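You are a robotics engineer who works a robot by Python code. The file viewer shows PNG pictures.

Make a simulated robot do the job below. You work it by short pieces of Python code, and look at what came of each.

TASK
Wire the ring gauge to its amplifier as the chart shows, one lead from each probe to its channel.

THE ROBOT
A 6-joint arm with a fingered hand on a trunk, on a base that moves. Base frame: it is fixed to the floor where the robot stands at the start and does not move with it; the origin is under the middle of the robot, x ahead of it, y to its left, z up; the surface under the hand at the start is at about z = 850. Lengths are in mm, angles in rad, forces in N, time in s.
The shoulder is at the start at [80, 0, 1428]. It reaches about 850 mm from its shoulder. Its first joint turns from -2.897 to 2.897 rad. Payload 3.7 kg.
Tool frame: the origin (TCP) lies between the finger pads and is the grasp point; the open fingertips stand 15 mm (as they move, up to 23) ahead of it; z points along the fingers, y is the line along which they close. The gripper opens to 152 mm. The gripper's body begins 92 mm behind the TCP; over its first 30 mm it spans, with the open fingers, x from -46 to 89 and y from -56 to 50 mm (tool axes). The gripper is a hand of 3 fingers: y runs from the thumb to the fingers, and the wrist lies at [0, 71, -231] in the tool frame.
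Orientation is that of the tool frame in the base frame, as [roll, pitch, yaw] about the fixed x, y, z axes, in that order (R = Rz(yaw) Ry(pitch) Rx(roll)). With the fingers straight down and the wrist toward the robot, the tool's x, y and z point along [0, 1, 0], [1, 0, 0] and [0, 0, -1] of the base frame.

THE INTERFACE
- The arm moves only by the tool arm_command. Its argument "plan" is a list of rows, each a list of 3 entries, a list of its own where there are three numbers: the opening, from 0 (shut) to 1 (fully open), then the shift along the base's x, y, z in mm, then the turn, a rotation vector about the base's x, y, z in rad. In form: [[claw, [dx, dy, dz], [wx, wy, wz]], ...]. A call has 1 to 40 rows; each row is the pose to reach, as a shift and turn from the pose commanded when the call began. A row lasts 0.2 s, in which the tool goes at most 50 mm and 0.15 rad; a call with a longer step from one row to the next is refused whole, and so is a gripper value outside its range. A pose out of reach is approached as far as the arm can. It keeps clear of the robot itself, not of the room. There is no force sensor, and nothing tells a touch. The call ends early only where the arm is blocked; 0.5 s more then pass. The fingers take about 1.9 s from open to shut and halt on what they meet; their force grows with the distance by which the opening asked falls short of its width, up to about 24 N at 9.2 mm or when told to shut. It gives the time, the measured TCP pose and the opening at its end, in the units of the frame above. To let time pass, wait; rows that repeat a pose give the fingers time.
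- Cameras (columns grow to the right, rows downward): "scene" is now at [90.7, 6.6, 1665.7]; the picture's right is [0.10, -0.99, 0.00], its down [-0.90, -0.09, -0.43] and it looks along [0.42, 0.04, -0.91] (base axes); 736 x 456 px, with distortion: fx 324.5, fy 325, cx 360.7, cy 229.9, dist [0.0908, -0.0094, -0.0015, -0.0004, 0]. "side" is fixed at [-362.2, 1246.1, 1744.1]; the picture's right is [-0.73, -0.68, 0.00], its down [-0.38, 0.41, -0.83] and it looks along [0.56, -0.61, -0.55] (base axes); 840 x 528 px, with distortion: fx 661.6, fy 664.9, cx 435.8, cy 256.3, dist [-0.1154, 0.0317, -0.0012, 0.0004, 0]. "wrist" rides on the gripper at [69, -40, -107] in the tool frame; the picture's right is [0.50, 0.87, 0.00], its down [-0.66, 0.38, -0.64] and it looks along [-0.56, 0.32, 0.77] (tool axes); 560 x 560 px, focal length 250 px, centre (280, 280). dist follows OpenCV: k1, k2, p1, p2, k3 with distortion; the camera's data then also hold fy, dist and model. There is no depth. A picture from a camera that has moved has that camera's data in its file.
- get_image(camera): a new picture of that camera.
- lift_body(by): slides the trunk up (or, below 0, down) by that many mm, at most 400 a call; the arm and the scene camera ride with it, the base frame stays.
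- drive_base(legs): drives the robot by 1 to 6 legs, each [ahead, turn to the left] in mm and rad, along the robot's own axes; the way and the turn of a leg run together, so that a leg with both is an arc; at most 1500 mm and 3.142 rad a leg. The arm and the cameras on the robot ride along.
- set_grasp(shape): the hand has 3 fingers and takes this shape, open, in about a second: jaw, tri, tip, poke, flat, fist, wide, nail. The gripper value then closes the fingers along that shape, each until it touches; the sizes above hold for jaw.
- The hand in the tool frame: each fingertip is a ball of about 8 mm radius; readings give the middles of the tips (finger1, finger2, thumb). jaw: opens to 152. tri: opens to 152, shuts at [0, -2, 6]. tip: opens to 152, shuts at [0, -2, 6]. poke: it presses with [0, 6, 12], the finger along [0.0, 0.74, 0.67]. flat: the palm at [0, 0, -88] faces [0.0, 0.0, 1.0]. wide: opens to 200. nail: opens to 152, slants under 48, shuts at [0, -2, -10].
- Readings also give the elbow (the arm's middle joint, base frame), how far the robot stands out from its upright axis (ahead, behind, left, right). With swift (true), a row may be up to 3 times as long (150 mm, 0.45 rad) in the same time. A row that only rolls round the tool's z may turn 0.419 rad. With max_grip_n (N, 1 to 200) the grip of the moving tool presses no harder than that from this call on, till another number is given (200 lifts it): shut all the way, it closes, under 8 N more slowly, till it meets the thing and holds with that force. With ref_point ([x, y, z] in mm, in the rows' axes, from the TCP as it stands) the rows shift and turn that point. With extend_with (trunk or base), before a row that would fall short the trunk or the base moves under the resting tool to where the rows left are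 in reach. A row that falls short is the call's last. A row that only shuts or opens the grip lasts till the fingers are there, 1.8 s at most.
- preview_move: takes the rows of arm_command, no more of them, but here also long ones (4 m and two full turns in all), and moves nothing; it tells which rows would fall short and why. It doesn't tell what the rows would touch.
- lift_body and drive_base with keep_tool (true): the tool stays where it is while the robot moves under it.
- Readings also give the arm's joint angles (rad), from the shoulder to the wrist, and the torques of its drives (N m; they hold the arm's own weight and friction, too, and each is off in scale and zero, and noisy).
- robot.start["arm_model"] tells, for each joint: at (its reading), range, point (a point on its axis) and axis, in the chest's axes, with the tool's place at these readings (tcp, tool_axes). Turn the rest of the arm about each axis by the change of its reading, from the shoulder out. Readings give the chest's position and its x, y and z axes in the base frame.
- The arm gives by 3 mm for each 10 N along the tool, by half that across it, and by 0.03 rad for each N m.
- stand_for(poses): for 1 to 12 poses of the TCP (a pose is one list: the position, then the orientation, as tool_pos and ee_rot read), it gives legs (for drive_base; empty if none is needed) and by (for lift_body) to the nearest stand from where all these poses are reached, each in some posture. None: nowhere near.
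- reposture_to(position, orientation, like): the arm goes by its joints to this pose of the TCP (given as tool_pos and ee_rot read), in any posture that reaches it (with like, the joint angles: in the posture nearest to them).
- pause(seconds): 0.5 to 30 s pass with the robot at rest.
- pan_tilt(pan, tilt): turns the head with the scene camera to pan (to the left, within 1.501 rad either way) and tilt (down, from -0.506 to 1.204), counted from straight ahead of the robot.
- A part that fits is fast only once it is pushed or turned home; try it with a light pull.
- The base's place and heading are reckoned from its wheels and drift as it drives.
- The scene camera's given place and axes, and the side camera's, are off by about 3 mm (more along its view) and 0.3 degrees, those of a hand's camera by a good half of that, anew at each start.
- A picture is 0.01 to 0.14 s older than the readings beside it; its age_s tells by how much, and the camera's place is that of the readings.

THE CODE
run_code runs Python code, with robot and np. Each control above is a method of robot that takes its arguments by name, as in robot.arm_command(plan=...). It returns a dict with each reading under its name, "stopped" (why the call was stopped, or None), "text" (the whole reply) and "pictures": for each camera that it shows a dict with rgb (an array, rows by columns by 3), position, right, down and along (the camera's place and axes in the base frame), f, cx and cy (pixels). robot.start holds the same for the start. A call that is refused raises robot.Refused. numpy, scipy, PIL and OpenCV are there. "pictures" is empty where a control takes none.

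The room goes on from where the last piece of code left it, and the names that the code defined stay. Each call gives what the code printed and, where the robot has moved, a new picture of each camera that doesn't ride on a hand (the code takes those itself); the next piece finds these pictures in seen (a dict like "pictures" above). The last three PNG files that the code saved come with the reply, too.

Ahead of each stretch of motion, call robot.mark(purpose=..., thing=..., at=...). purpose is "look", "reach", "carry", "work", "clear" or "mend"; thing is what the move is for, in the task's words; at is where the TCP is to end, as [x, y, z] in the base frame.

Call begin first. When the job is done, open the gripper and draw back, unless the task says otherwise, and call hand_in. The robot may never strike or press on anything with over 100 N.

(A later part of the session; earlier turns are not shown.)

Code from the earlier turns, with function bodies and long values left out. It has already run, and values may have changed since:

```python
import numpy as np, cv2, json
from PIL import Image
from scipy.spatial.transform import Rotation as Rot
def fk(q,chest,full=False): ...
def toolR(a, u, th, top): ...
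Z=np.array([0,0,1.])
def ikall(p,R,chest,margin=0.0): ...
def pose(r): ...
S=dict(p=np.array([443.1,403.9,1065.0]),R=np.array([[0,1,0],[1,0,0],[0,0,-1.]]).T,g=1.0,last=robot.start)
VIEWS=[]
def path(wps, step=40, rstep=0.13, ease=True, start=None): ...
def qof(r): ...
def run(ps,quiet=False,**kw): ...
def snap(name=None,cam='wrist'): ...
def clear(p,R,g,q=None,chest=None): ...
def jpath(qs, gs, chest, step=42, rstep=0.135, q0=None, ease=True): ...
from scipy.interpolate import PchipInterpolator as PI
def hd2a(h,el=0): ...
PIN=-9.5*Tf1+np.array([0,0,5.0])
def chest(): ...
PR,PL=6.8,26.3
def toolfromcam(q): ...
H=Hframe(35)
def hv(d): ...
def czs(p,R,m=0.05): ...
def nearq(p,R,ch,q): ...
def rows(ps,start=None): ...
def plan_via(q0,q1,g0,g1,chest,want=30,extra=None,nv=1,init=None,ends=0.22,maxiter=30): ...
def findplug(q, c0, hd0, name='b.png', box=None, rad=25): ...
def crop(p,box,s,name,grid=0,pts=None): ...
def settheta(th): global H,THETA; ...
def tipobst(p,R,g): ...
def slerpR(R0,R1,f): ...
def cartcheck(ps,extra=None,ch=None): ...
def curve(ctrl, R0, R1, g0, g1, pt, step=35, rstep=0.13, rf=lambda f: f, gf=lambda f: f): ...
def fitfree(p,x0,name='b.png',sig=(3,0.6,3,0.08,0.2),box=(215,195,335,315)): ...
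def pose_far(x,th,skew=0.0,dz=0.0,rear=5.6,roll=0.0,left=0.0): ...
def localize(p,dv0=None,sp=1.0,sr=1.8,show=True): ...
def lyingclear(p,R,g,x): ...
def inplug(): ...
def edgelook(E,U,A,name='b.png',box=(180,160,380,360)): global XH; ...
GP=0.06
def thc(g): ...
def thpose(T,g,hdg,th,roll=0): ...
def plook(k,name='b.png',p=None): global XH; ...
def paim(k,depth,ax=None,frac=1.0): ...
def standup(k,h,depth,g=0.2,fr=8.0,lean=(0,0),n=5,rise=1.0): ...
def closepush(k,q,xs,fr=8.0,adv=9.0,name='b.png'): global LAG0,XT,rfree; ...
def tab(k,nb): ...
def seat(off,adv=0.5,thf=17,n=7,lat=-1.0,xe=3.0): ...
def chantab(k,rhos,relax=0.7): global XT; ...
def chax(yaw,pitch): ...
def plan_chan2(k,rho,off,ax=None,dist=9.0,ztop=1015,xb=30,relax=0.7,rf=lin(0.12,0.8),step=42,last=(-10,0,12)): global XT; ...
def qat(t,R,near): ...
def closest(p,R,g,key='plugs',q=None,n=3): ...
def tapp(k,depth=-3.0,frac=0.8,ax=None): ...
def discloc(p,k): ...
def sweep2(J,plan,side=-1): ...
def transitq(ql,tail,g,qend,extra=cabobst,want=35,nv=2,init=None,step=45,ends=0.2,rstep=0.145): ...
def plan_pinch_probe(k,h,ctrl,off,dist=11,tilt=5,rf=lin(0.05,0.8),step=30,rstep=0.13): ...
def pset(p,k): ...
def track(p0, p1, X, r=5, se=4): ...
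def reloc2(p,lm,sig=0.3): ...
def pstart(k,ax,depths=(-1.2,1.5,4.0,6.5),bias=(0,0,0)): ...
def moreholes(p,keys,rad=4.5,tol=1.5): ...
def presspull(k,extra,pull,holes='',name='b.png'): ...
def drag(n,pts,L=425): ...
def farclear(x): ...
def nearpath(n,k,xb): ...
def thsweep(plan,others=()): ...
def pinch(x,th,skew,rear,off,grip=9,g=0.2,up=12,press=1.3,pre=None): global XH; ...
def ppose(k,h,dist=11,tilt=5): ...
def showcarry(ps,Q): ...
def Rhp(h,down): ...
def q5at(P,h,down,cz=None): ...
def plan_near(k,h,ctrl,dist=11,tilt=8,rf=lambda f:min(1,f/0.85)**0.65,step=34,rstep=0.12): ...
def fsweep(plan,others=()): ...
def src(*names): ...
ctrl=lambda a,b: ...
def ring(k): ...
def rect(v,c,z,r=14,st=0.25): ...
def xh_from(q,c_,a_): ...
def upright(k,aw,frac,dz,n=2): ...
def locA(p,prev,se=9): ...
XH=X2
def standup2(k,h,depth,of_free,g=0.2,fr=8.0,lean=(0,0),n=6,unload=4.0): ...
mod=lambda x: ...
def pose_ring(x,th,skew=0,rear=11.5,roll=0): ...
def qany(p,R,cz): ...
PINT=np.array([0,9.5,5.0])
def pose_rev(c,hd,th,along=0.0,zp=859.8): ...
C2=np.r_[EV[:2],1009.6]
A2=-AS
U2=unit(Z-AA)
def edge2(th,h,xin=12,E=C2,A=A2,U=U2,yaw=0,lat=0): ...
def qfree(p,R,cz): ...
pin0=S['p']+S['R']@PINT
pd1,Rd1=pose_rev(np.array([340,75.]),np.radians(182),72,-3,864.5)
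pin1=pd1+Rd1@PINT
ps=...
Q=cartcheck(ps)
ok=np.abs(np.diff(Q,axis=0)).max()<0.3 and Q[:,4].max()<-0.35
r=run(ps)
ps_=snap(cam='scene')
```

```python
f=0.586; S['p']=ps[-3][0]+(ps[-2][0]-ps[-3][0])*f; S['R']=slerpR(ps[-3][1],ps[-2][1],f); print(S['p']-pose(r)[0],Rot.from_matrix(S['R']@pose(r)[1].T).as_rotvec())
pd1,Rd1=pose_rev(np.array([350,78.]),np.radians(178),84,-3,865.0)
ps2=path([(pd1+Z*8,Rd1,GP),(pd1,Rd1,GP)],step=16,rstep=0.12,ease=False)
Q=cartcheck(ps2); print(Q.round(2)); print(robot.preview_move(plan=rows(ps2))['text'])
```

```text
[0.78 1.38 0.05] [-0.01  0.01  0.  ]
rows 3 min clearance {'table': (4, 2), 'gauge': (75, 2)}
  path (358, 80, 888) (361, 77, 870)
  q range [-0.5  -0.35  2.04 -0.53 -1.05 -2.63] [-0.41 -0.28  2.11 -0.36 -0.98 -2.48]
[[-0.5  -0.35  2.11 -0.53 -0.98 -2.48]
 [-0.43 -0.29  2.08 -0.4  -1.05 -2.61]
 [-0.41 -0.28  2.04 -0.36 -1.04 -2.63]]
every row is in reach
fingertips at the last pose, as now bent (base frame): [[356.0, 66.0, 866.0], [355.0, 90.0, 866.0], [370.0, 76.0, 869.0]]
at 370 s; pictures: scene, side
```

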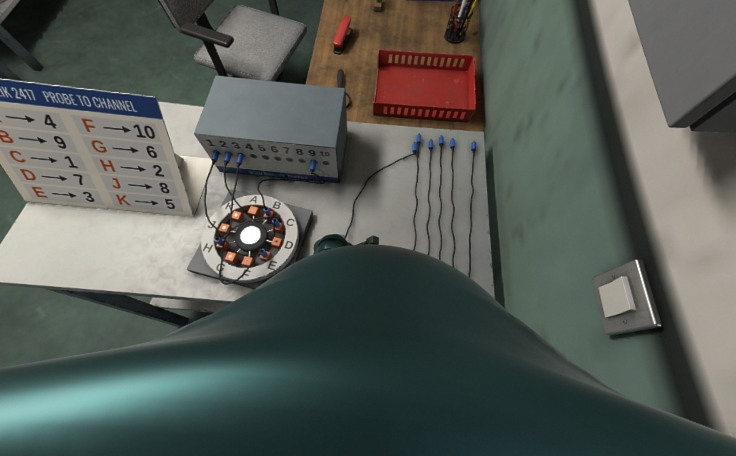

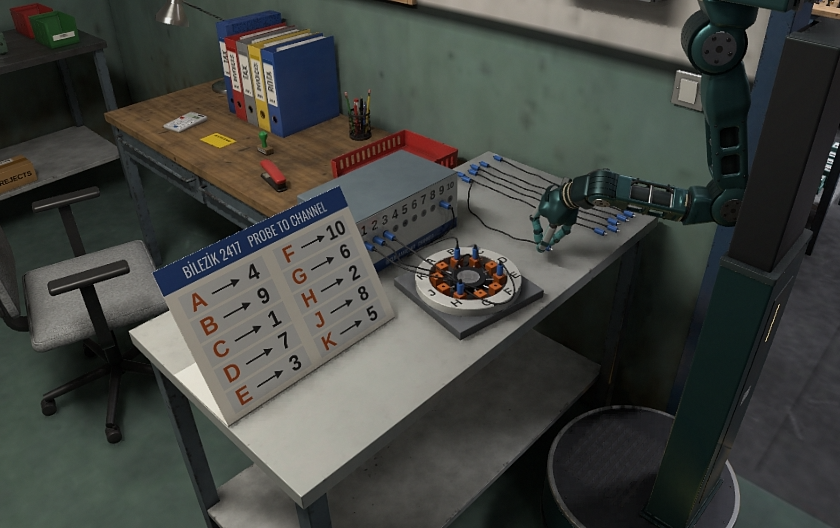

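```python
print(Rot.from_matrix(S['R']@pose(r)[1].T).as_rotvec()*1000)
pg,Rg=pose_far(np.array([350,78,np.radians(186)]),38,4,0,9.7); print(czs(pg,Rg,0.03),np.round(ikall(pg,Rg,chest()),2))
rel_=[(pd1,Rd1,0.14),(pd1+Z*2,Rd1,0.2)]
pinA=pd1+Z*2+Rd1@np.array([0,0,5.]); pinB=pg+Z*17+Rg@np.array([0,0,5.])
keep=(S['p'],S['R'],S['g'])
sw2=[(pd1+Z*14,Rd1,0.2)]+curve([pinA+Z*12,pinA+Z*32,pinB+Z*10,pinB],Rd1,Rg,0.2,0.2,np.array([0,0,5.]),step=25,rstep=0.145)
ps=ps2+rel_+sw2; Q=cartcheck(ps); print(robot.preview_move(plan=rows(ps))['text'].split('\n')[0])
print([round(float(lyingclear(p_,R_,g_,np.array([350,78,np.radians(184)]))),1) for p_,R_,g_ in sw2])
```

```text
[-5.47  5.39  0.62]
(1400, 1440) [[-0.38  0.54  0.78 -0.51 -1.89 -2.19]]
rows 16 min clearance {'table': (4, 3), 'amp': (69, 15), 'gauge': (51, 13)}
  path (358, 80, 888) (361, 77, 870) (361, 77, 872) (362, 77, 888) (360, 78, 896) (356, 78, 897) (353, 78, 895) (351, 78, 889)
  q range [-0.5  -0.35  0.9  -0.57 -1.98 -2.66] [-0.38  0.51  2.11 -0.35 -0.98 -2.24]
every row is in reach
[13.6, 16.4, 20.3, 21.2, 20.5, 18.6, 16.1, 13.8, 12.1, 10.9, 10.4]
at 370 s; pictures: scene, side
```

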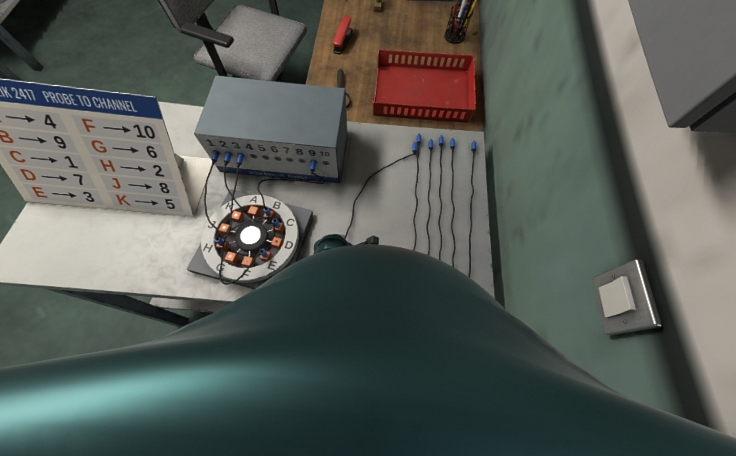

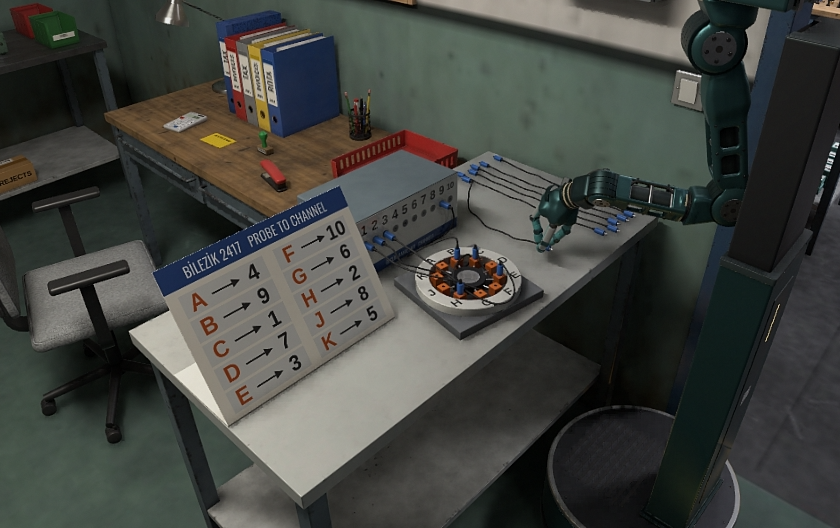

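```python
r=run(ps); p=snap('c.png'); q=localize(p); tp,tR=toolfromcam(q); off=tp-S['p']; print('off',off,Rot.from_matrix(tR@S['R'].T).as_rotvec()*1000)
x=findplug(q,np.array([350,78.]),np.radians(184),rad=20)
```

```text
t 374.1 tcp [350.8  77.  888.1] err [-0.75 -1.03  0.74] rot mrad [-1.03  0.14 -0.76] gap 29.1 q [-0.38  0.51  0.9  -0.53 -1.97 -2.24] chest 1414.4 stopped None
  loc: none
off [-0.02 -0.08 -0.02] [-0.72 -0.25 -2.13]
  plug [349.41  77.95] hd 187.5 (61, 14) 0.152 | free fit [348.67  78.56 855.78] [186.65  -1.45] sd z 0.7
at 374 s; pictures: scene, side, c.png, b.png
```

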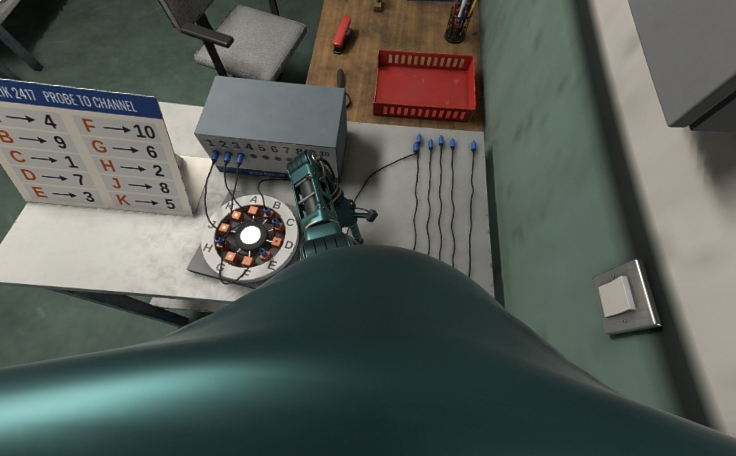

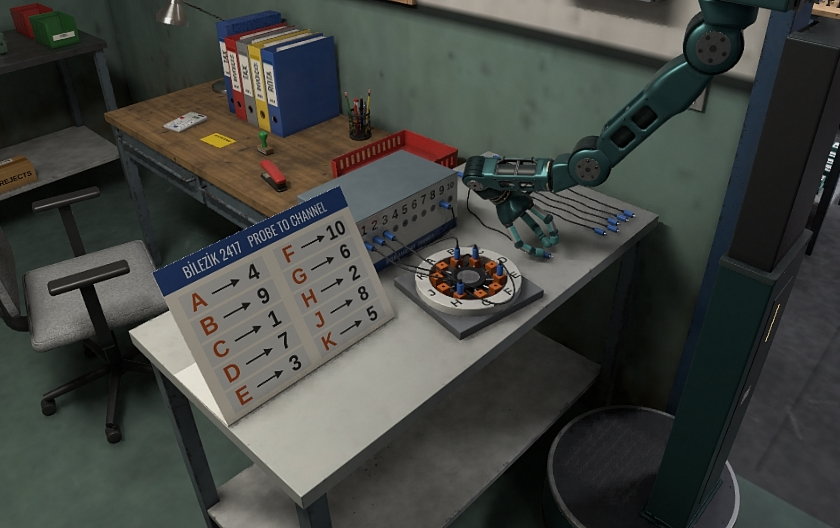

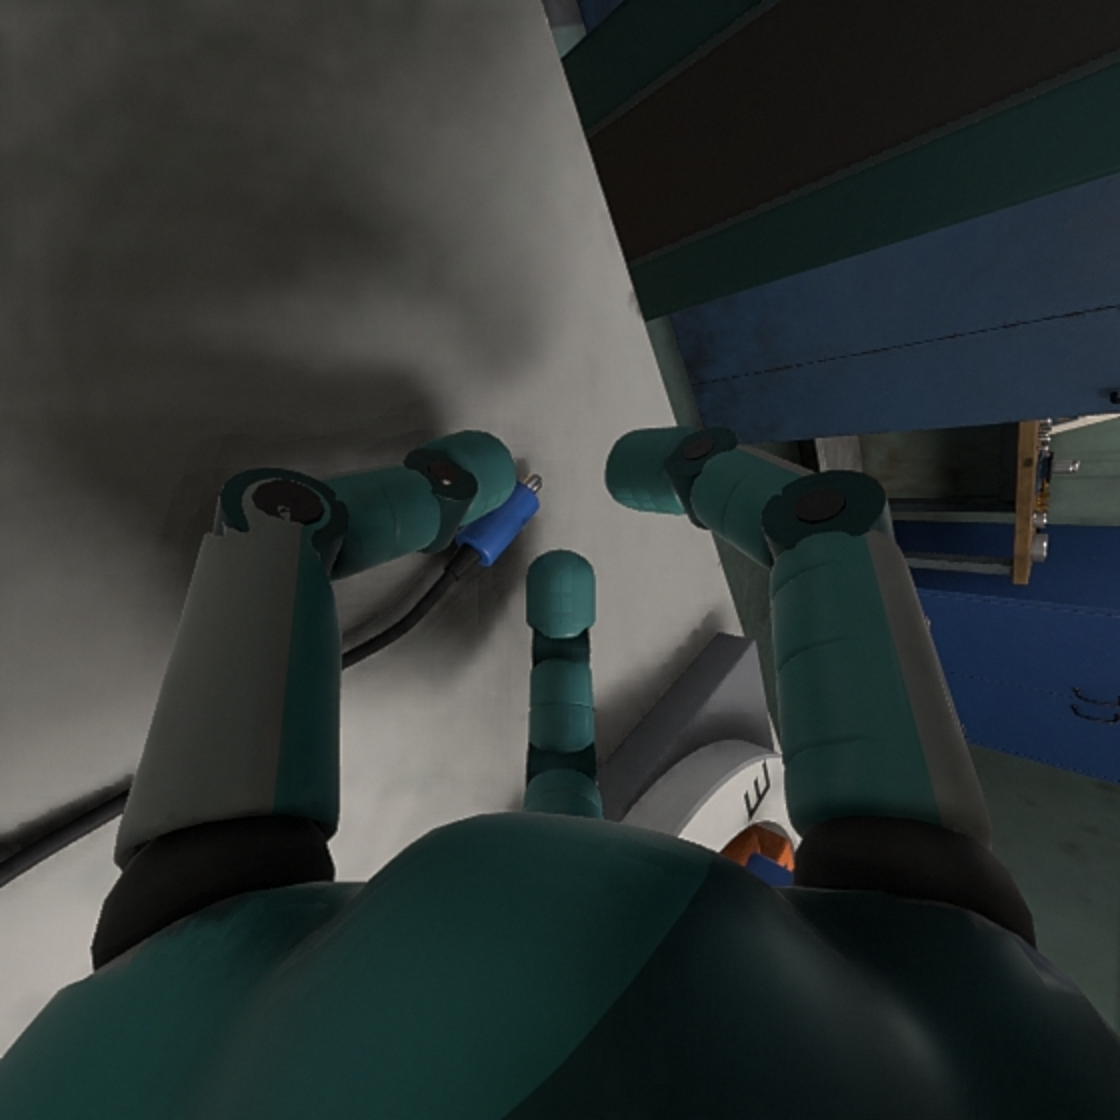

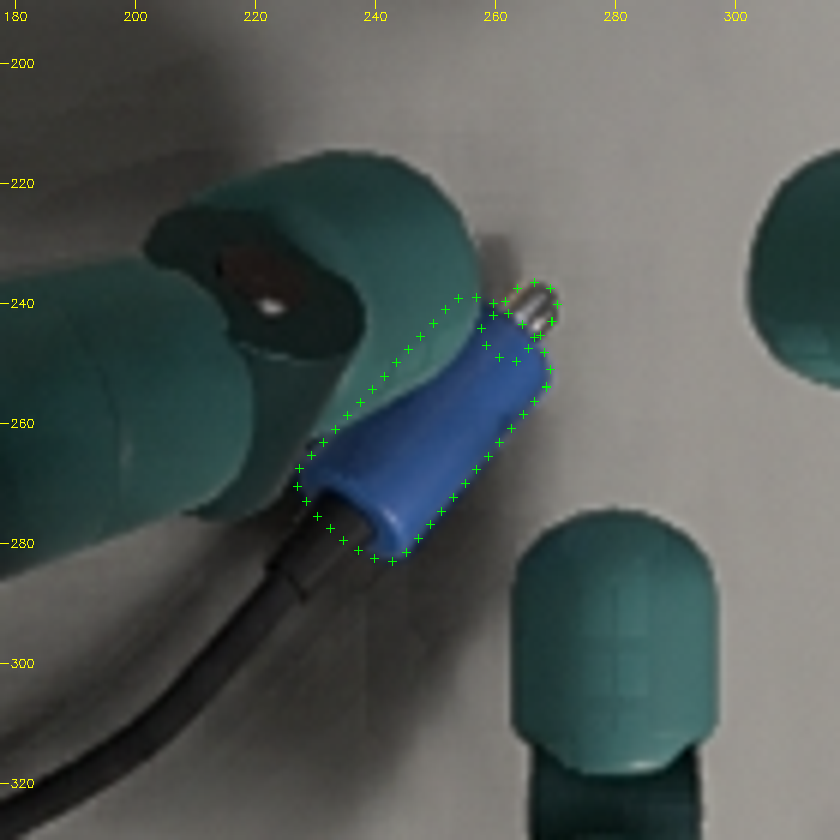

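```python
xn=x
def Rhpr(h,down,roll,th=None):
    a=hd2a(np.radians(h),-np.radians(down)); u=hd2a(np.radians(h),np.radians(90-down)); sL=np.cross(u,a)
    return toolR(a,np.cos(np.radians(roll))*u+np.sin(np.radians(roll))*sL,THETA if th is None else th,'f1')
print(np.abs(Rhpr(90,0,45,38)-toolR(A2,U2,38,'f1')).max())
def qq(P,h,down,roll,th=38):
    R=Rhpr(h,down,roll,th); s=[x for x in qfree(np.array(P,float)-R@PIN,R,chest()[2]) if x[4]<0 and x[2]>0]
    return s[0] if s else np.full(6,np.nan)
for P in ((350,78,900),(370,75,950),(420,70,1000),(500,80,1030),(580,110,1030)):
    for roll in (0,20,45):
        print(P,'roll',roll,' '.join('h%d:%s'%(h,'/'.join('%.2f'%qq(P,h,dn,roll)[4] for dn in (0,15,30))) for h in (185,160,135,110,90)))
```

```text
0.0005481685139249182
(350, 78, 900) roll 0 h185:-2.09/-2.10/-2.03 h160:-2.21/-2.24/-2.21 h135:-2.33/-2.37/-2.36 h110:-2.40/-2.45/-2.47 h90:-2.39/-2.44/-2.50
(350, 78, 900) roll 20 h185:-2.04/-2.02/-1.90 h160:-2.14/-2.11/-2.02 h135:-2.21/-2.19/-2.13 h110:-2.22/-2.22/-2.23 h90:-2.15/-2.20/-2.27
(350, 78, 900) roll 45 h185:-1.94/-1.92/-1.80 h160:-1.98/-1.92/-1.78 h135:-1.97/-1.89/-1.76 h110:-1.88/-1.81/-1.75 h90:-1.72/-1.71/-1.78
(370, 75, 950) roll 0 h185:-2.21/-2.21/-2.14 h160:-2.35/-2.36/-2.32 h135:-2.48/-2.51/-2.49 h110:-2.56/-2.60/-2.63 h90:-2.53/-2.60/-2.67
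(370, 75, 950) roll 20 h185:-2.18/-2.16/-2.05 h160:-2.28/-2.26/-2.17 h135:-2.36/-2.35/-2.29 h110:-2.38/-2.40/-2.40 h90:-2.32/-2.38/-2.46
(370, 75, 950) roll 45 h185:-2.10/-2.07/-1.96 h160:-2.14/-2.08/-1.96 h135:-2.13/-2.06/-1.96 h110:-2.04/-2.00/-1.97 h90:-1.90/-1.92/-2.00
(420, 70, 1000) roll 0 h185:-2.22/-2.24/-2.19 h160:-2.36/-2.40/-2.37 h135:-2.52/-2.56/-2.55 h110:-2.63/-2.68/-2.70 h90:-2.62/-2.70/-2.77
(420, 70, 1000) roll 20 h185:-2.21/-2.21/-2.14 h160:-2.33/-2.33/-2.26 h135:-2.44/-2.44/-2.40 h110:-2.48/-2.52/-2.52 h90:-2.44/-2.52/-2.59
(420, 70, 1000) roll 45 h185:-2.13/-2.14/-2.06 h160:-2.20/-2.17/-2.08 h135:-2.22/-2.19/-2.12 h110:-2.16/-2.17/-2.16 h90:-2.05/-2.13/-2.21
(500, 80, 1030) roll 0 h185:nan/-2.09/-2.10 h160:nan/-2.23/-2.27 h135:nan/-2.41/-2.45 h110:-2.47/-2.56/-2.60 h90:-2.53/-2.61/-2.68
(500, 80, 1030) roll 20 h185:nan/-2.07/-2.06 h160:-2.05/-2.21/-2.19 h135:-2.29/-2.35/-2.34 h110:-2.40/-2.46/-2.47 h90:-2.39/-2.49/-2.55
(500, 80, 1030) roll 45 h185:nan/-1.98/-1.98 h160:-2.02/-2.08/-2.03 h135:-2.14/-2.14/-2.10 h110:-2.13/-2.17/-2.18 h90:-2.06/-2.17/-2.24
(580, 110, 1030) roll 0 h185:nan/nan/-1.82 h160:nan/nan/-1.89 h135:nan/nan/nan h110:nan/nan/-2.21 h90:-2.17/-2.29/-2.35
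(580, 110, 1030) roll 20 h185:nan/nan/-1.79 h160:nan/nan/-1.94 h135:nan/-2.00/-2.11 h110:-2.10/-2.21/-2.26 h90:-2.19/-2.28/-2.34
(580, 110, 1030) roll 45 h185:nan/nan/-1.67 h160:nan/-1.68/-1.80 h135:-1.81/-1.92/-1.92 h110:-1.95/-2.00/-2.03 h90:-1.92/-2.03/-2.10
at 374 s; pictures: none, as the robot has not moved
```

```python
def hpr(R,a=None):
    Hf=H; aw=R@(Hf[:,0] if a is None else a); uw=R@Hf[:,2]; h=np.degrees(np.arctan2(aw[1],aw[0]))%360; dn=np.degrees(np.arcsin(-aw[2]))
    u0=hd2a(np.radians(h),np.radians(90-dn)); sL=np.cross(u0,aw); return h,dn,np.degrees(np.arctan2(uw@sL,uw@u0))
def showq(Q,g=GP):
    for q_ in Q:
        p_,R_=fk(q_,chest()); c_=clear(p_,R_,g,q_,chest()); w=p_+R_@PIN
        print('  ',w.round().astype(int),'hd %d down %d roll %d'%hpr(R_),'q5 %.2f q3 %.2f'%(q_[4],q_[2]),{k:int(v) for k,v in c_.items() if v<40})
settheta(38)
pg,Rg=pose_far(xn,38,3,0,9.7); q0=nearq(pg+Z*10,Rg,chest(),qof(S['last']))
pe,Re=edge2(39,17,xin=11); q1=ikall(pe,Re,chest())[0]; print(q0,q1)
showq([q0+(q1-q0)*f for f in np.linspace(0,1,11)])
```

```text
[-0.38  0.52  0.86 -0.52 -1.94 -2.22] [ 0.07  0.42  1.58  0.43 -1.87 -0.87]
   [353  78 870] hd 190 down 0 roll 0 q5 -1.94 q3 0.86 {'table': 10}
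   [371  96 863] hd 181 down 6 roll 3 q5 -1.93 q3 0.93 {'table': 2}
   [393 113 862] hd 171 down 11 roll 7 q5 -1.92 q3 1.00 {'table': 0, 'gauge': 35}
   [418 128 867] hd 160 down 15 roll 13 q5 -1.91 q3 1.07 {'table': 4, 'gauge': 31}
   [445 139 877] hd 148 down 18 roll 19 q5 -1.91 q3 1.15 {'table': 12, 'gauge': 23}
   [473 147 892] hd 137 down 18 roll 25 q5 -1.90 q3 1.22 {'table': 26, 'gauge': 26}
   [501 151 911] hd 126 down 17 roll 31 q5 -1.89 q3 1.29 {'gauge': 39, 'plugs': 31}
   [527 151 935] hd 115 down 14 roll 36 q5 -1.89 q3 1.36 {'amp': 24, 'plugs': 23}
   [551 146 962] hd 105 down 11 roll 40 q5 -1.88 q3 1.44 {'amp': 6, 'plugs': 23}
   [572 138 991] hd 97 down 6 roll 43 q5 -1.87 q3 1.51 {'amp': 2}
   [ 589  127 1022] hd 89 down 0 roll 45 q5 -1.87 q3 1.58 {'amp': 11}
at 374 s; pictures: none, as the robot has not moved
```

```python
def levelobst(p,R,g):
    h,dn,ro=hpr(R); d=tipobst(p,R,g); d['level']=35-4*max(dn,0); return d
XH_keep=XH.copy(); XH=np.array([4.5,0,-3,0,0.03])
v=plan_via(q0,q1,GP,GP,chest(),want=38,nv=3,extra=levelobst,ends=0.25,maxiter=40)
Qk=np.vstack([q0,v,q1]); d_=np.r_[0,np.cumsum(np.abs(np.diff(Qk,axis=0)).max(1)+1e-3)]
showq(PI(d_,Qk)(np.linspace(0,d_[-1],15)))
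```

```text
[353  78 870] hd 190 down 0 roll 0 q5 -1.94 q3 0.86 {'table': 10}
   [373  88 883] hd 183 down 0 roll 6 q5 -1.94 q3 0.81 {'table': 21}
   [391  96 894] hd 175 down 0 roll 12 q5 -1.94 q3 0.79 {'table': 31}
   [408 103 904] hd 168 down 0 roll 17 q5 -1.95 q3 0.77 {}
   [422 110 912] hd 160 down -1 roll 22 q5 -1.95 q3 0.77 {}
   [435 117 920] hd 152 down -3 roll 26 q5 -1.95 q3 0.78 {}
   [453 124 926] hd 143 down -3 roll 30 q5 -1.95 q3 0.86 {}
   [471 130 933] hd 134 down -3 roll 33 q5 -1.95 q3 0.97 {}
   [487 134 942] hd 127 down -3 roll 35 q5 -1.95 q3 1.07 {}
   [501 137 956] hd 120 down -3 roll 37 q5 -1.95 q3 1.20 {}
   [513 137 972] hd 114 down -3 roll 40 q5 -1.95 q3 1.33 {'amp': 38}
   [525 136 989] hd 108 down -3 roll 42 q5 -1.95 q3 1.45 {'amp': 37}
   [ 540  132 1002] hd 102 down -2 roll 42 q5 -1.95 q3 1.51 {'amp': 33}
   [ 562  130 1012] hd 96 down -1 roll 43 q5 -1.92 q3 1.56 {'amp': 21}
   [ 589  127 1022] hd 89 down 0 roll 45 q5 -1.87 q3 1.58 {'amp': 11}
at 374 s; pictures: none, as the robot has not moved
```

```python
def levelobst(p,R,g):
    h,dn,ro=hpr(R); d=tipobst(p,R,g); w=p+R@PIN; d['level']=38-3*max(dn,0); d['high']=38-0.35*max(min(1000,870+(w[0]-345)*0.9)-w[2],0); d['y']=38-0.6*max(w[1]-(75+0.2*(w[0]-350)),0); return d
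v=plan_via(q0,q1,GP,GP,chest(),want=38,nv=3,extra=levelobst,ends=0.15,maxiter=50,init=v)
Qk=np.vstack([q0,v,q1]); d_=np.r_[0,np.cumsum(np.abs(np.diff(Qk,axis=0)).max(1)+1e-3)]
showq(PI(d_,Qk)(np.linspace(0,d_[-1],15)))
```

```text
[353  78 870] hd 190 down 0 roll 0 q5 -1.94 q3 0.86 {'table': 10}
   [372  82 890] hd 185 down -2 roll 11 q5 -1.94 q3 0.81 {'table': 27}
   [391  82 909] hd 179 down -3 roll 21 q5 -1.94 q3 0.78 {}
   [407  81 926] hd 174 down -4 roll 30 q5 -1.95 q3 0.77 {}
   [419  81 940] hd 169 down -4 roll 38 q5 -1.95 q3 0.77 {}
   [430  85 951] hd 163 down -5 roll 45 q5 -1.95 q3 0.80 {}
   [448  93 962] hd 153 down -5 roll 50 q5 -1.95 q3 0.93 {}
   [468  99 977] hd 141 down -6 roll 53 q5 -1.95 q3 1.09 {}
   [485 102 993] hd 131 down -6 roll 54 q5 -1.95 q3 1.25 {}
   [ 502  102 1004] hd 123 down -6 roll 53 q5 -1.95 q3 1.35 {}
   [ 520  105 1016] hd 116 down -4 roll 52 q5 -1.94 q3 1.45 {}
   [ 536  109 1026] hd 109 down -2 roll 51 q5 -1.93 q3 1.54 {}
   [ 552  114 1032] hd 103 down -1 roll 50 q5 -1.92 q3 1.60 {}
   [ 567  119 1029] hd 96 down 0 roll 47 q5 -1.91 q3 1.61 {'amp': 28}
   [ 589  127 1022] hd 89 down 0 roll 45 q5 -1.87 q3 1.58 {'amp': 11}
at 374 s; pictures: none, as the robot has not moved
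```

```python
VIA2=v; pinch(xn,38,2,9.9,np.array([-0.2,-0.3,0.4]),grip=8,press=2.0,up=10)
```

```text
t 376.5 tcp [349.4  78.2 877. ] err [-1.55 -0.16 -0.96] rot mrad [-0.59  0.72 -0.49] gap 19.4 q [-0.38  0.52  0.84 -0.52 -1.93 -2.21] chest 1414.4 stopped None
[[10.4, 6.0, 3.8], [-12.7, 7.8, 5.2], [-0.6, -15.7, 5.0]]
  plug [ 6.82  0.12 -3.1 ] [-1.1  -5.26] (53, 27) 0.113 | at tip plane: t -12.4 s 0.3 from rear 4.5 tilt to z 32.8
  along, up [7.1 2.5]
at 376 s; pictures: scene, side, c.png, b.png
```

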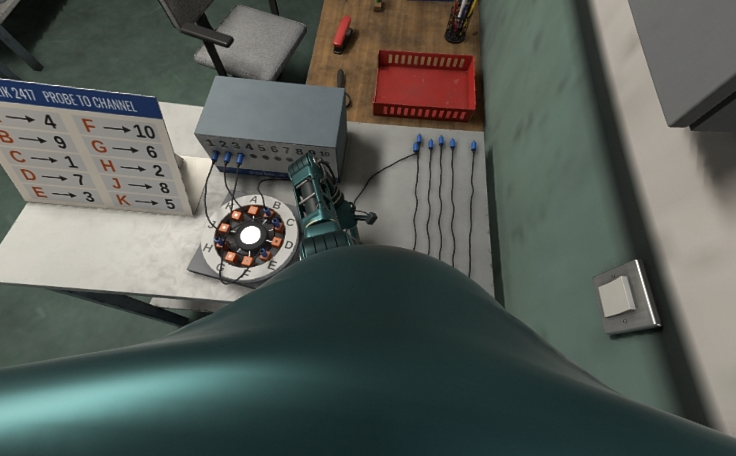

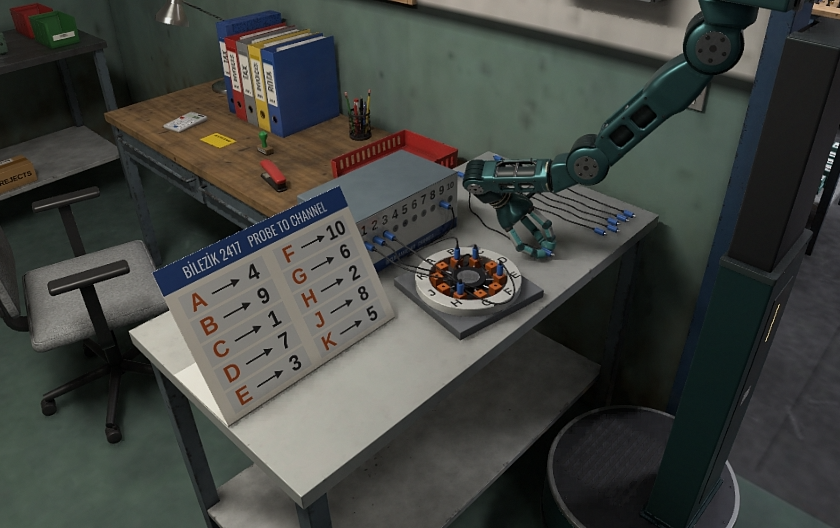

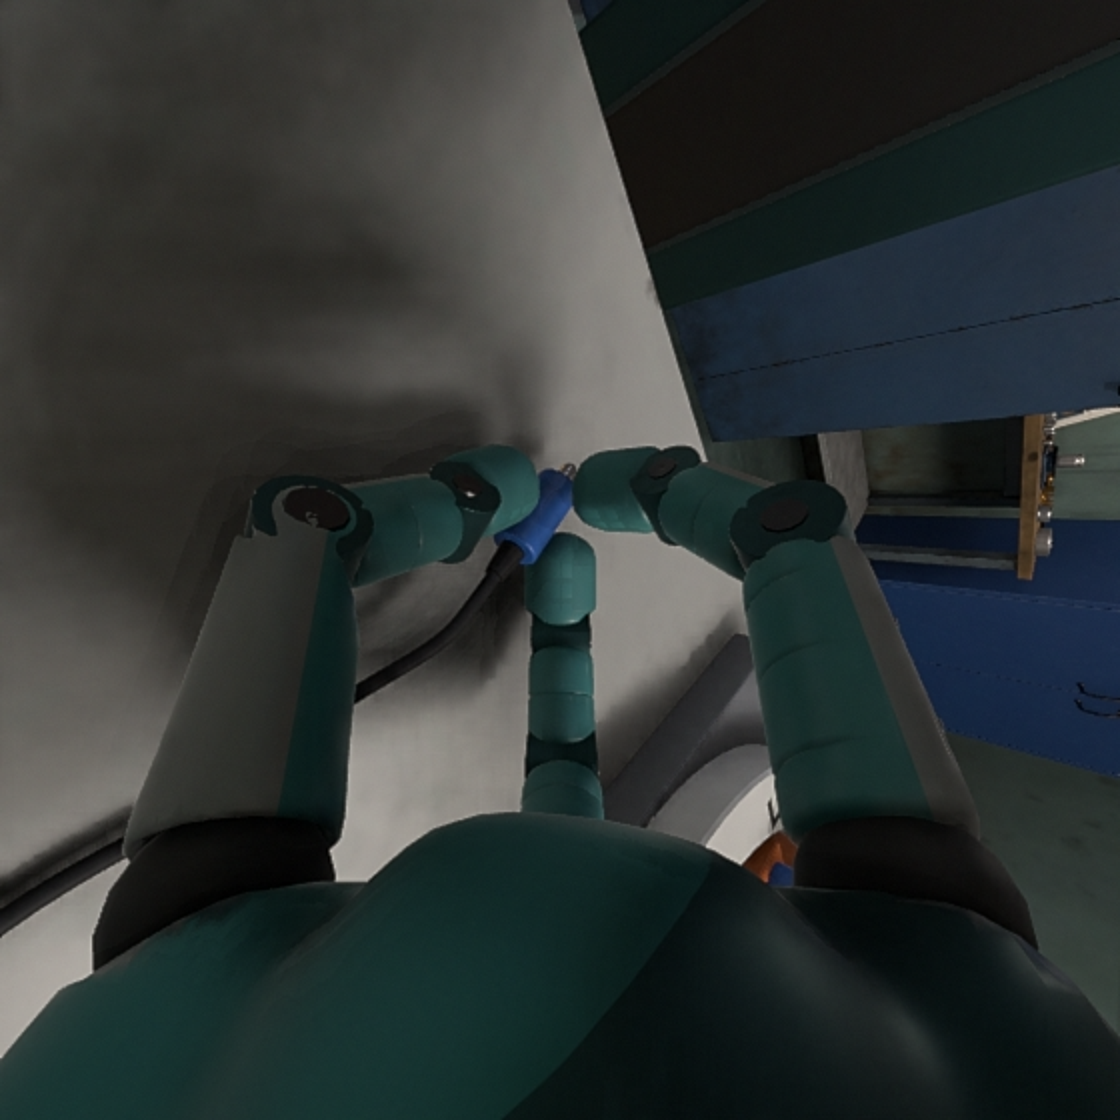

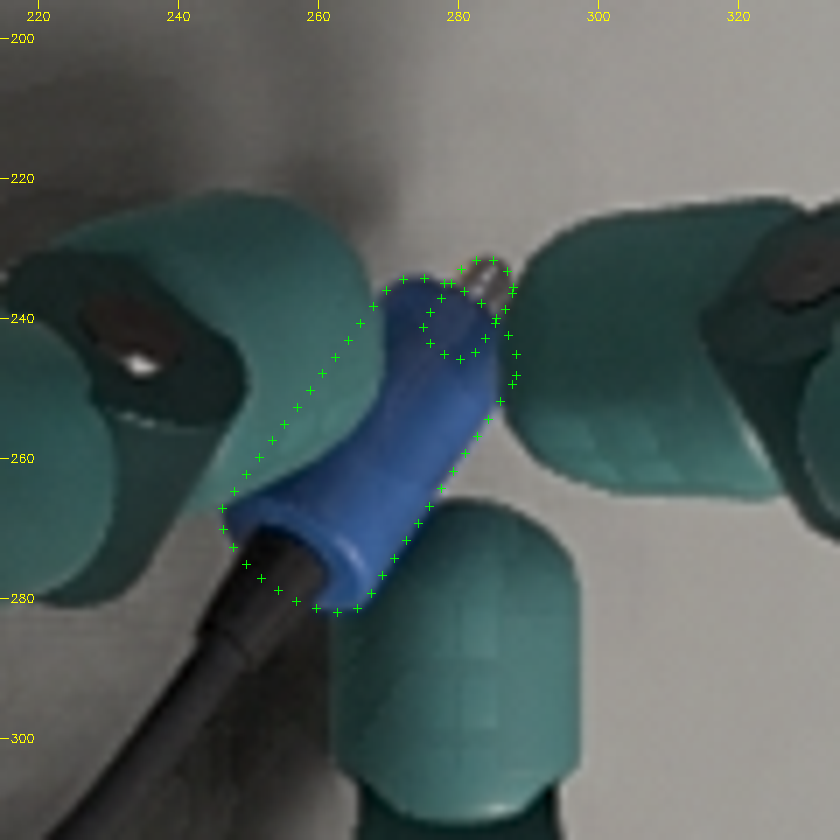

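```python
F2=dict(E=C2.copy(),A=A2.copy(),U=U2.copy())
def edgeF(F,th,h,xin,yaw=0.0,lat=0.0): return edge2(th,h,xin,F['E'],F['A'],F['U'],yaw,lat)
def pre_edgeF(F,h=7.0,pitch=0.0):
    al,up=inplug(); return edgeF(F,THETA+np.degrees(XH[4])+pitch,6.8+up+h,PL/2-al+3.5,XH[3])
def plan_front(init=None,off=np.zeros(3),h=8.0):
    pe,Re=pre_edgeF(F2,h,3); pe=pe-off; q1=ikall(pe,Re,chest())[0]; q0=qof(S['last'])
    v=plan_via(q0,q1,GP,GP,chest(),want=38,nv=3,extra=levelobst,ends=0.15,maxiter=40,init=init)
    ps,Q=jpath(list(v)+[q1],[GP]*4,chest(),step=28,rstep=0.125); ps[-1]=(pe,Re,GP); showq(Q); print('  ',robot.preview_move(plan=rows(ps))['text'].split('\n')[0]); return ps,v
ps,v=plan_front(VIA2,off=np.array([-0.5,-0.3,-0.3]))
```

```text
[357  79 873] hd 188 down 0 roll 3 q5 -1.93 q3 0.83 {'table': 12}
   [367  81 884] hd 185 down -2 roll 9 q5 -1.93 q3 0.81 {'table': 22}
   [378  81 895] hd 182 down -3 roll 15 q5 -1.94 q3 0.79 {'table': 32}
   [389  81 907] hd 179 down -3 roll 21 q5 -1.94 q3 0.78 {}
   [399  81 918] hd 176 down -4 roll 27 q5 -1.94 q3 0.77 {}
   [409  80 928] hd 172 down -4 roll 32 q5 -1.95 q3 0.77 {}
   [417  81 939] hd 169 down -5 roll 38 q5 -1.95 q3 0.77 {}
   [424  83 947] hd 165 down -5 roll 43 q5 -1.95 q3 0.79 {}
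   [434  88 953] hd 160 down -5 roll 47 q5 -1.95 q3 0.84 {}
   [444  93 959] hd 154 down -5 roll 50 q5 -1.95 q3 0.92 {}
   [455  96 966] hd 147 down -5 roll 52 q5 -1.95 q3 1.00 {}
   [466  99 976] hd 141 down -6 roll 53 q5 -1.95 q3 1.09 {}
   [477 101 986] hd 134 down -7 roll 54 q5 -1.95 q3 1.19 {}
   [490 101 998] hd 127 down -7 roll 54 q5 -1.95 q3 1.29 {}
   [ 507  102 1008] hd 120 down -6 roll 53 q5 -1.94 q3 1.38 {}
   [ 526  105 1019] hd 114 down -4 roll 52 q5 -1.93 q3 1.47 {}
   [ 544  111 1028] hd 107 down -2 roll 51 q5 -1.91 q3 1.55 {}
   [ 560  117 1030] hd 101 down -1 roll 49 q5 -1.90 q3 1.58 {'amp': 33}
   [ 579  123 1025] hd 95 down -1 roll 46 q5 -1.88 q3 1.55 {'amp': 17}
   [ 589  126 1022] hd 92 down 0 roll 45 q5 -1.87 q3 1.53 {'amp': 10}
   every row is in reach
at 376 s; pictures: scene, side
```

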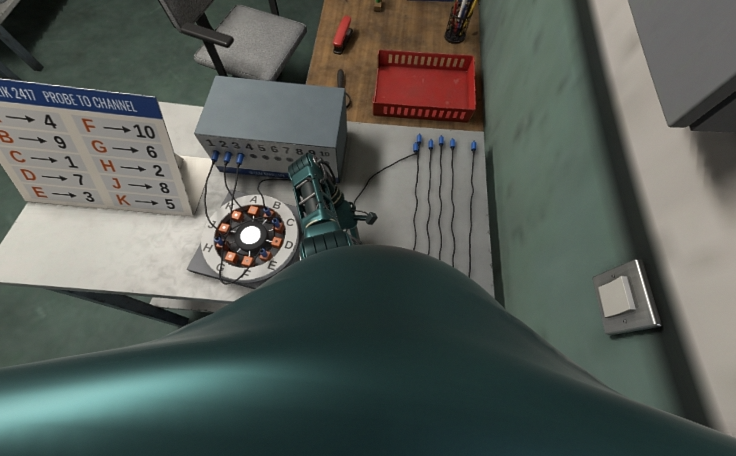

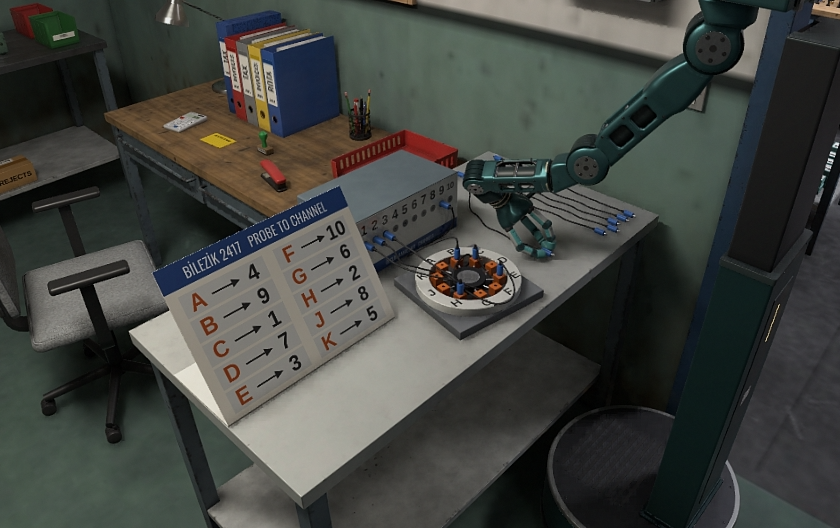

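```python
robot.mark(purpose='carry',thing='plug of lead A-4, to the amplifier edge for a three-finger grip',at=ps[-1][0].tolist())
rest=ps[11:]; r=run(ps[:11]); print(r['fingertips']); p=snap('c.png'); XH=fitfree(p,XH,sig=(2,0.5,1.5,0.1,0.2)); print(np.round(inplug(),1))
```

```text
t 379.1 tcp [449.2  87.7 973.8] err [-0.3  -2.28  0.77] rot mrad [0.08 0.84 1.13] gap 18.1 q [ 0.19  0.56  1.    0.44 -1.95 -2.1 ] chest 1414.4 stopped None
[[10.9, 5.4, 4.2], [-12.7, 7.8, 5.2], [-0.6, -15.7, 5.0]]
  plug [ 7.73 -0.28 -3.87] [-0.43 -0.76] (44, 37) 0.157 | at tip plane: t -14.2 s -0.2 from rear 2.5 tilt to z 37.2
[7.8 3.8]
at 379 s; pictures: scene, side, c.png, b.png
```

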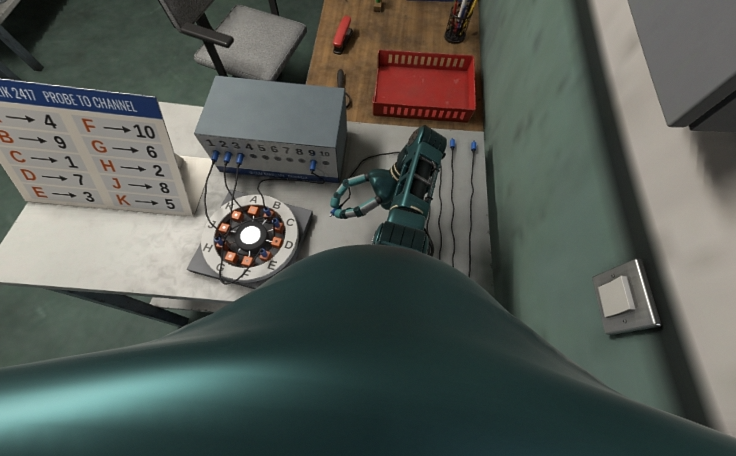

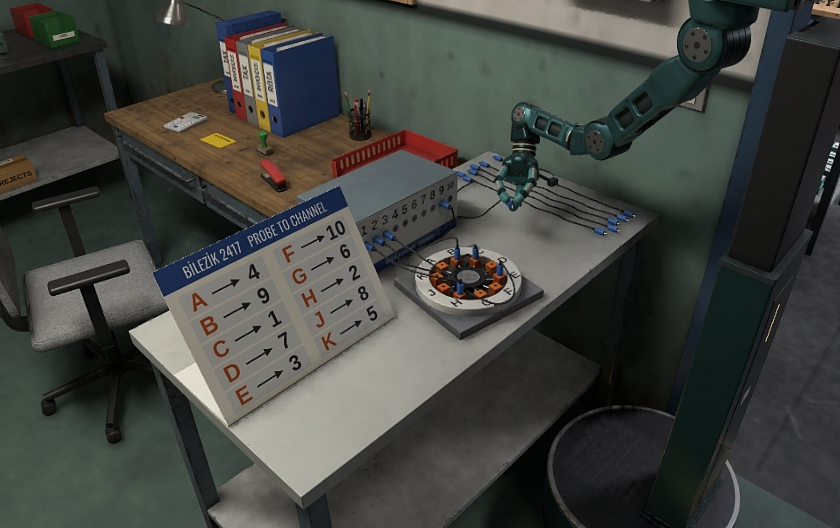

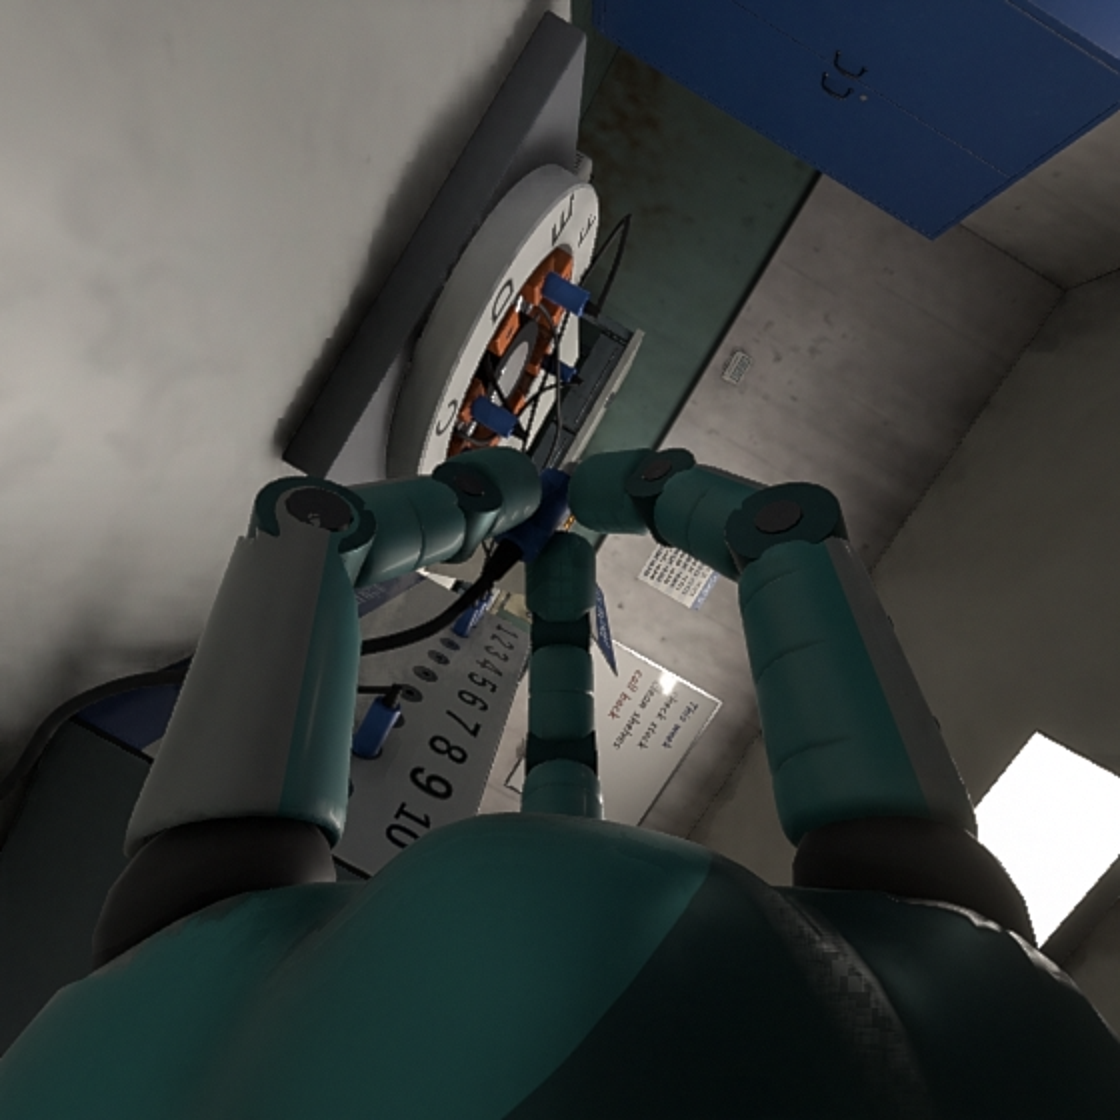

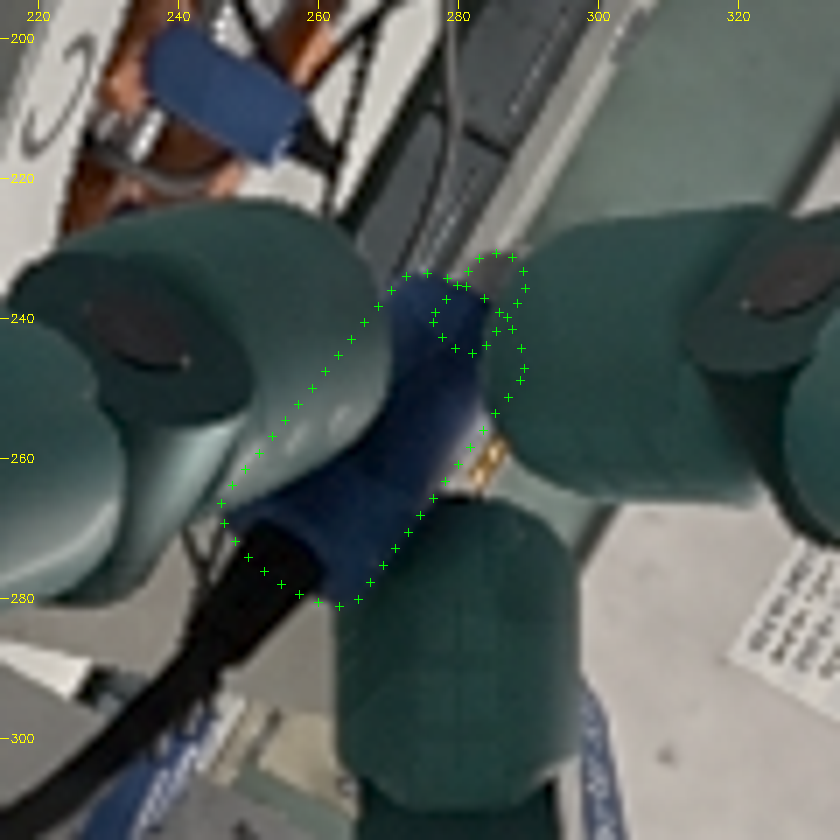

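```python
r=run(rest); off=edgelook(F2['E'],F2['U'],F2['A'],box=(150,150,400,400)); p=VIEWS[-1]; Image.fromarray(p['rgb']).resize((1120,1120),Image.BICUBIC).save('c.png'); q=localize(p); print(toolfromcam(q)[0]-S['p'])
```

```text
t 381.4 tcp [ 581.3  125.2 1031.1] err [ 0.07 -2.19  1.5 ] rot mrad [ 1.78 -1.17 -4.95] gap 17.8 q [ 0.09  0.44  1.53  0.47 -1.87 -0.94] chest 1414.8 stopped None
  plug [ 7.94 -0.07 -4.08] [ 0.42 -2.02] (30, 31) 0.159 | at tip plane: t -14.2 s -0.2 from rear 2.3 tilt to z 36.0
[[10.9, 5.4, 4.2], [-12.7, 7.8, 5.2], [0.1, -14.5, 4.4]] [8.1 3.8]
plug centre rel edge: along 14.7 up 14.8 lat -2.5 axis up -0.0 lat 1.2 tcp-cmd [ 0.4  -3.21  2.41] reading-cmd [ 0.07 -2.19  1.5 ]
  loc [5, 6, 7, 8, 10] dv [-0.07 -0.23 -0.81  0.77  0.38 -1.14] maxres 0.09
[ 0.39 -3.55  1.6 ]
at 381 s; pictures: scene, side, b.png, a.png, c.png
```

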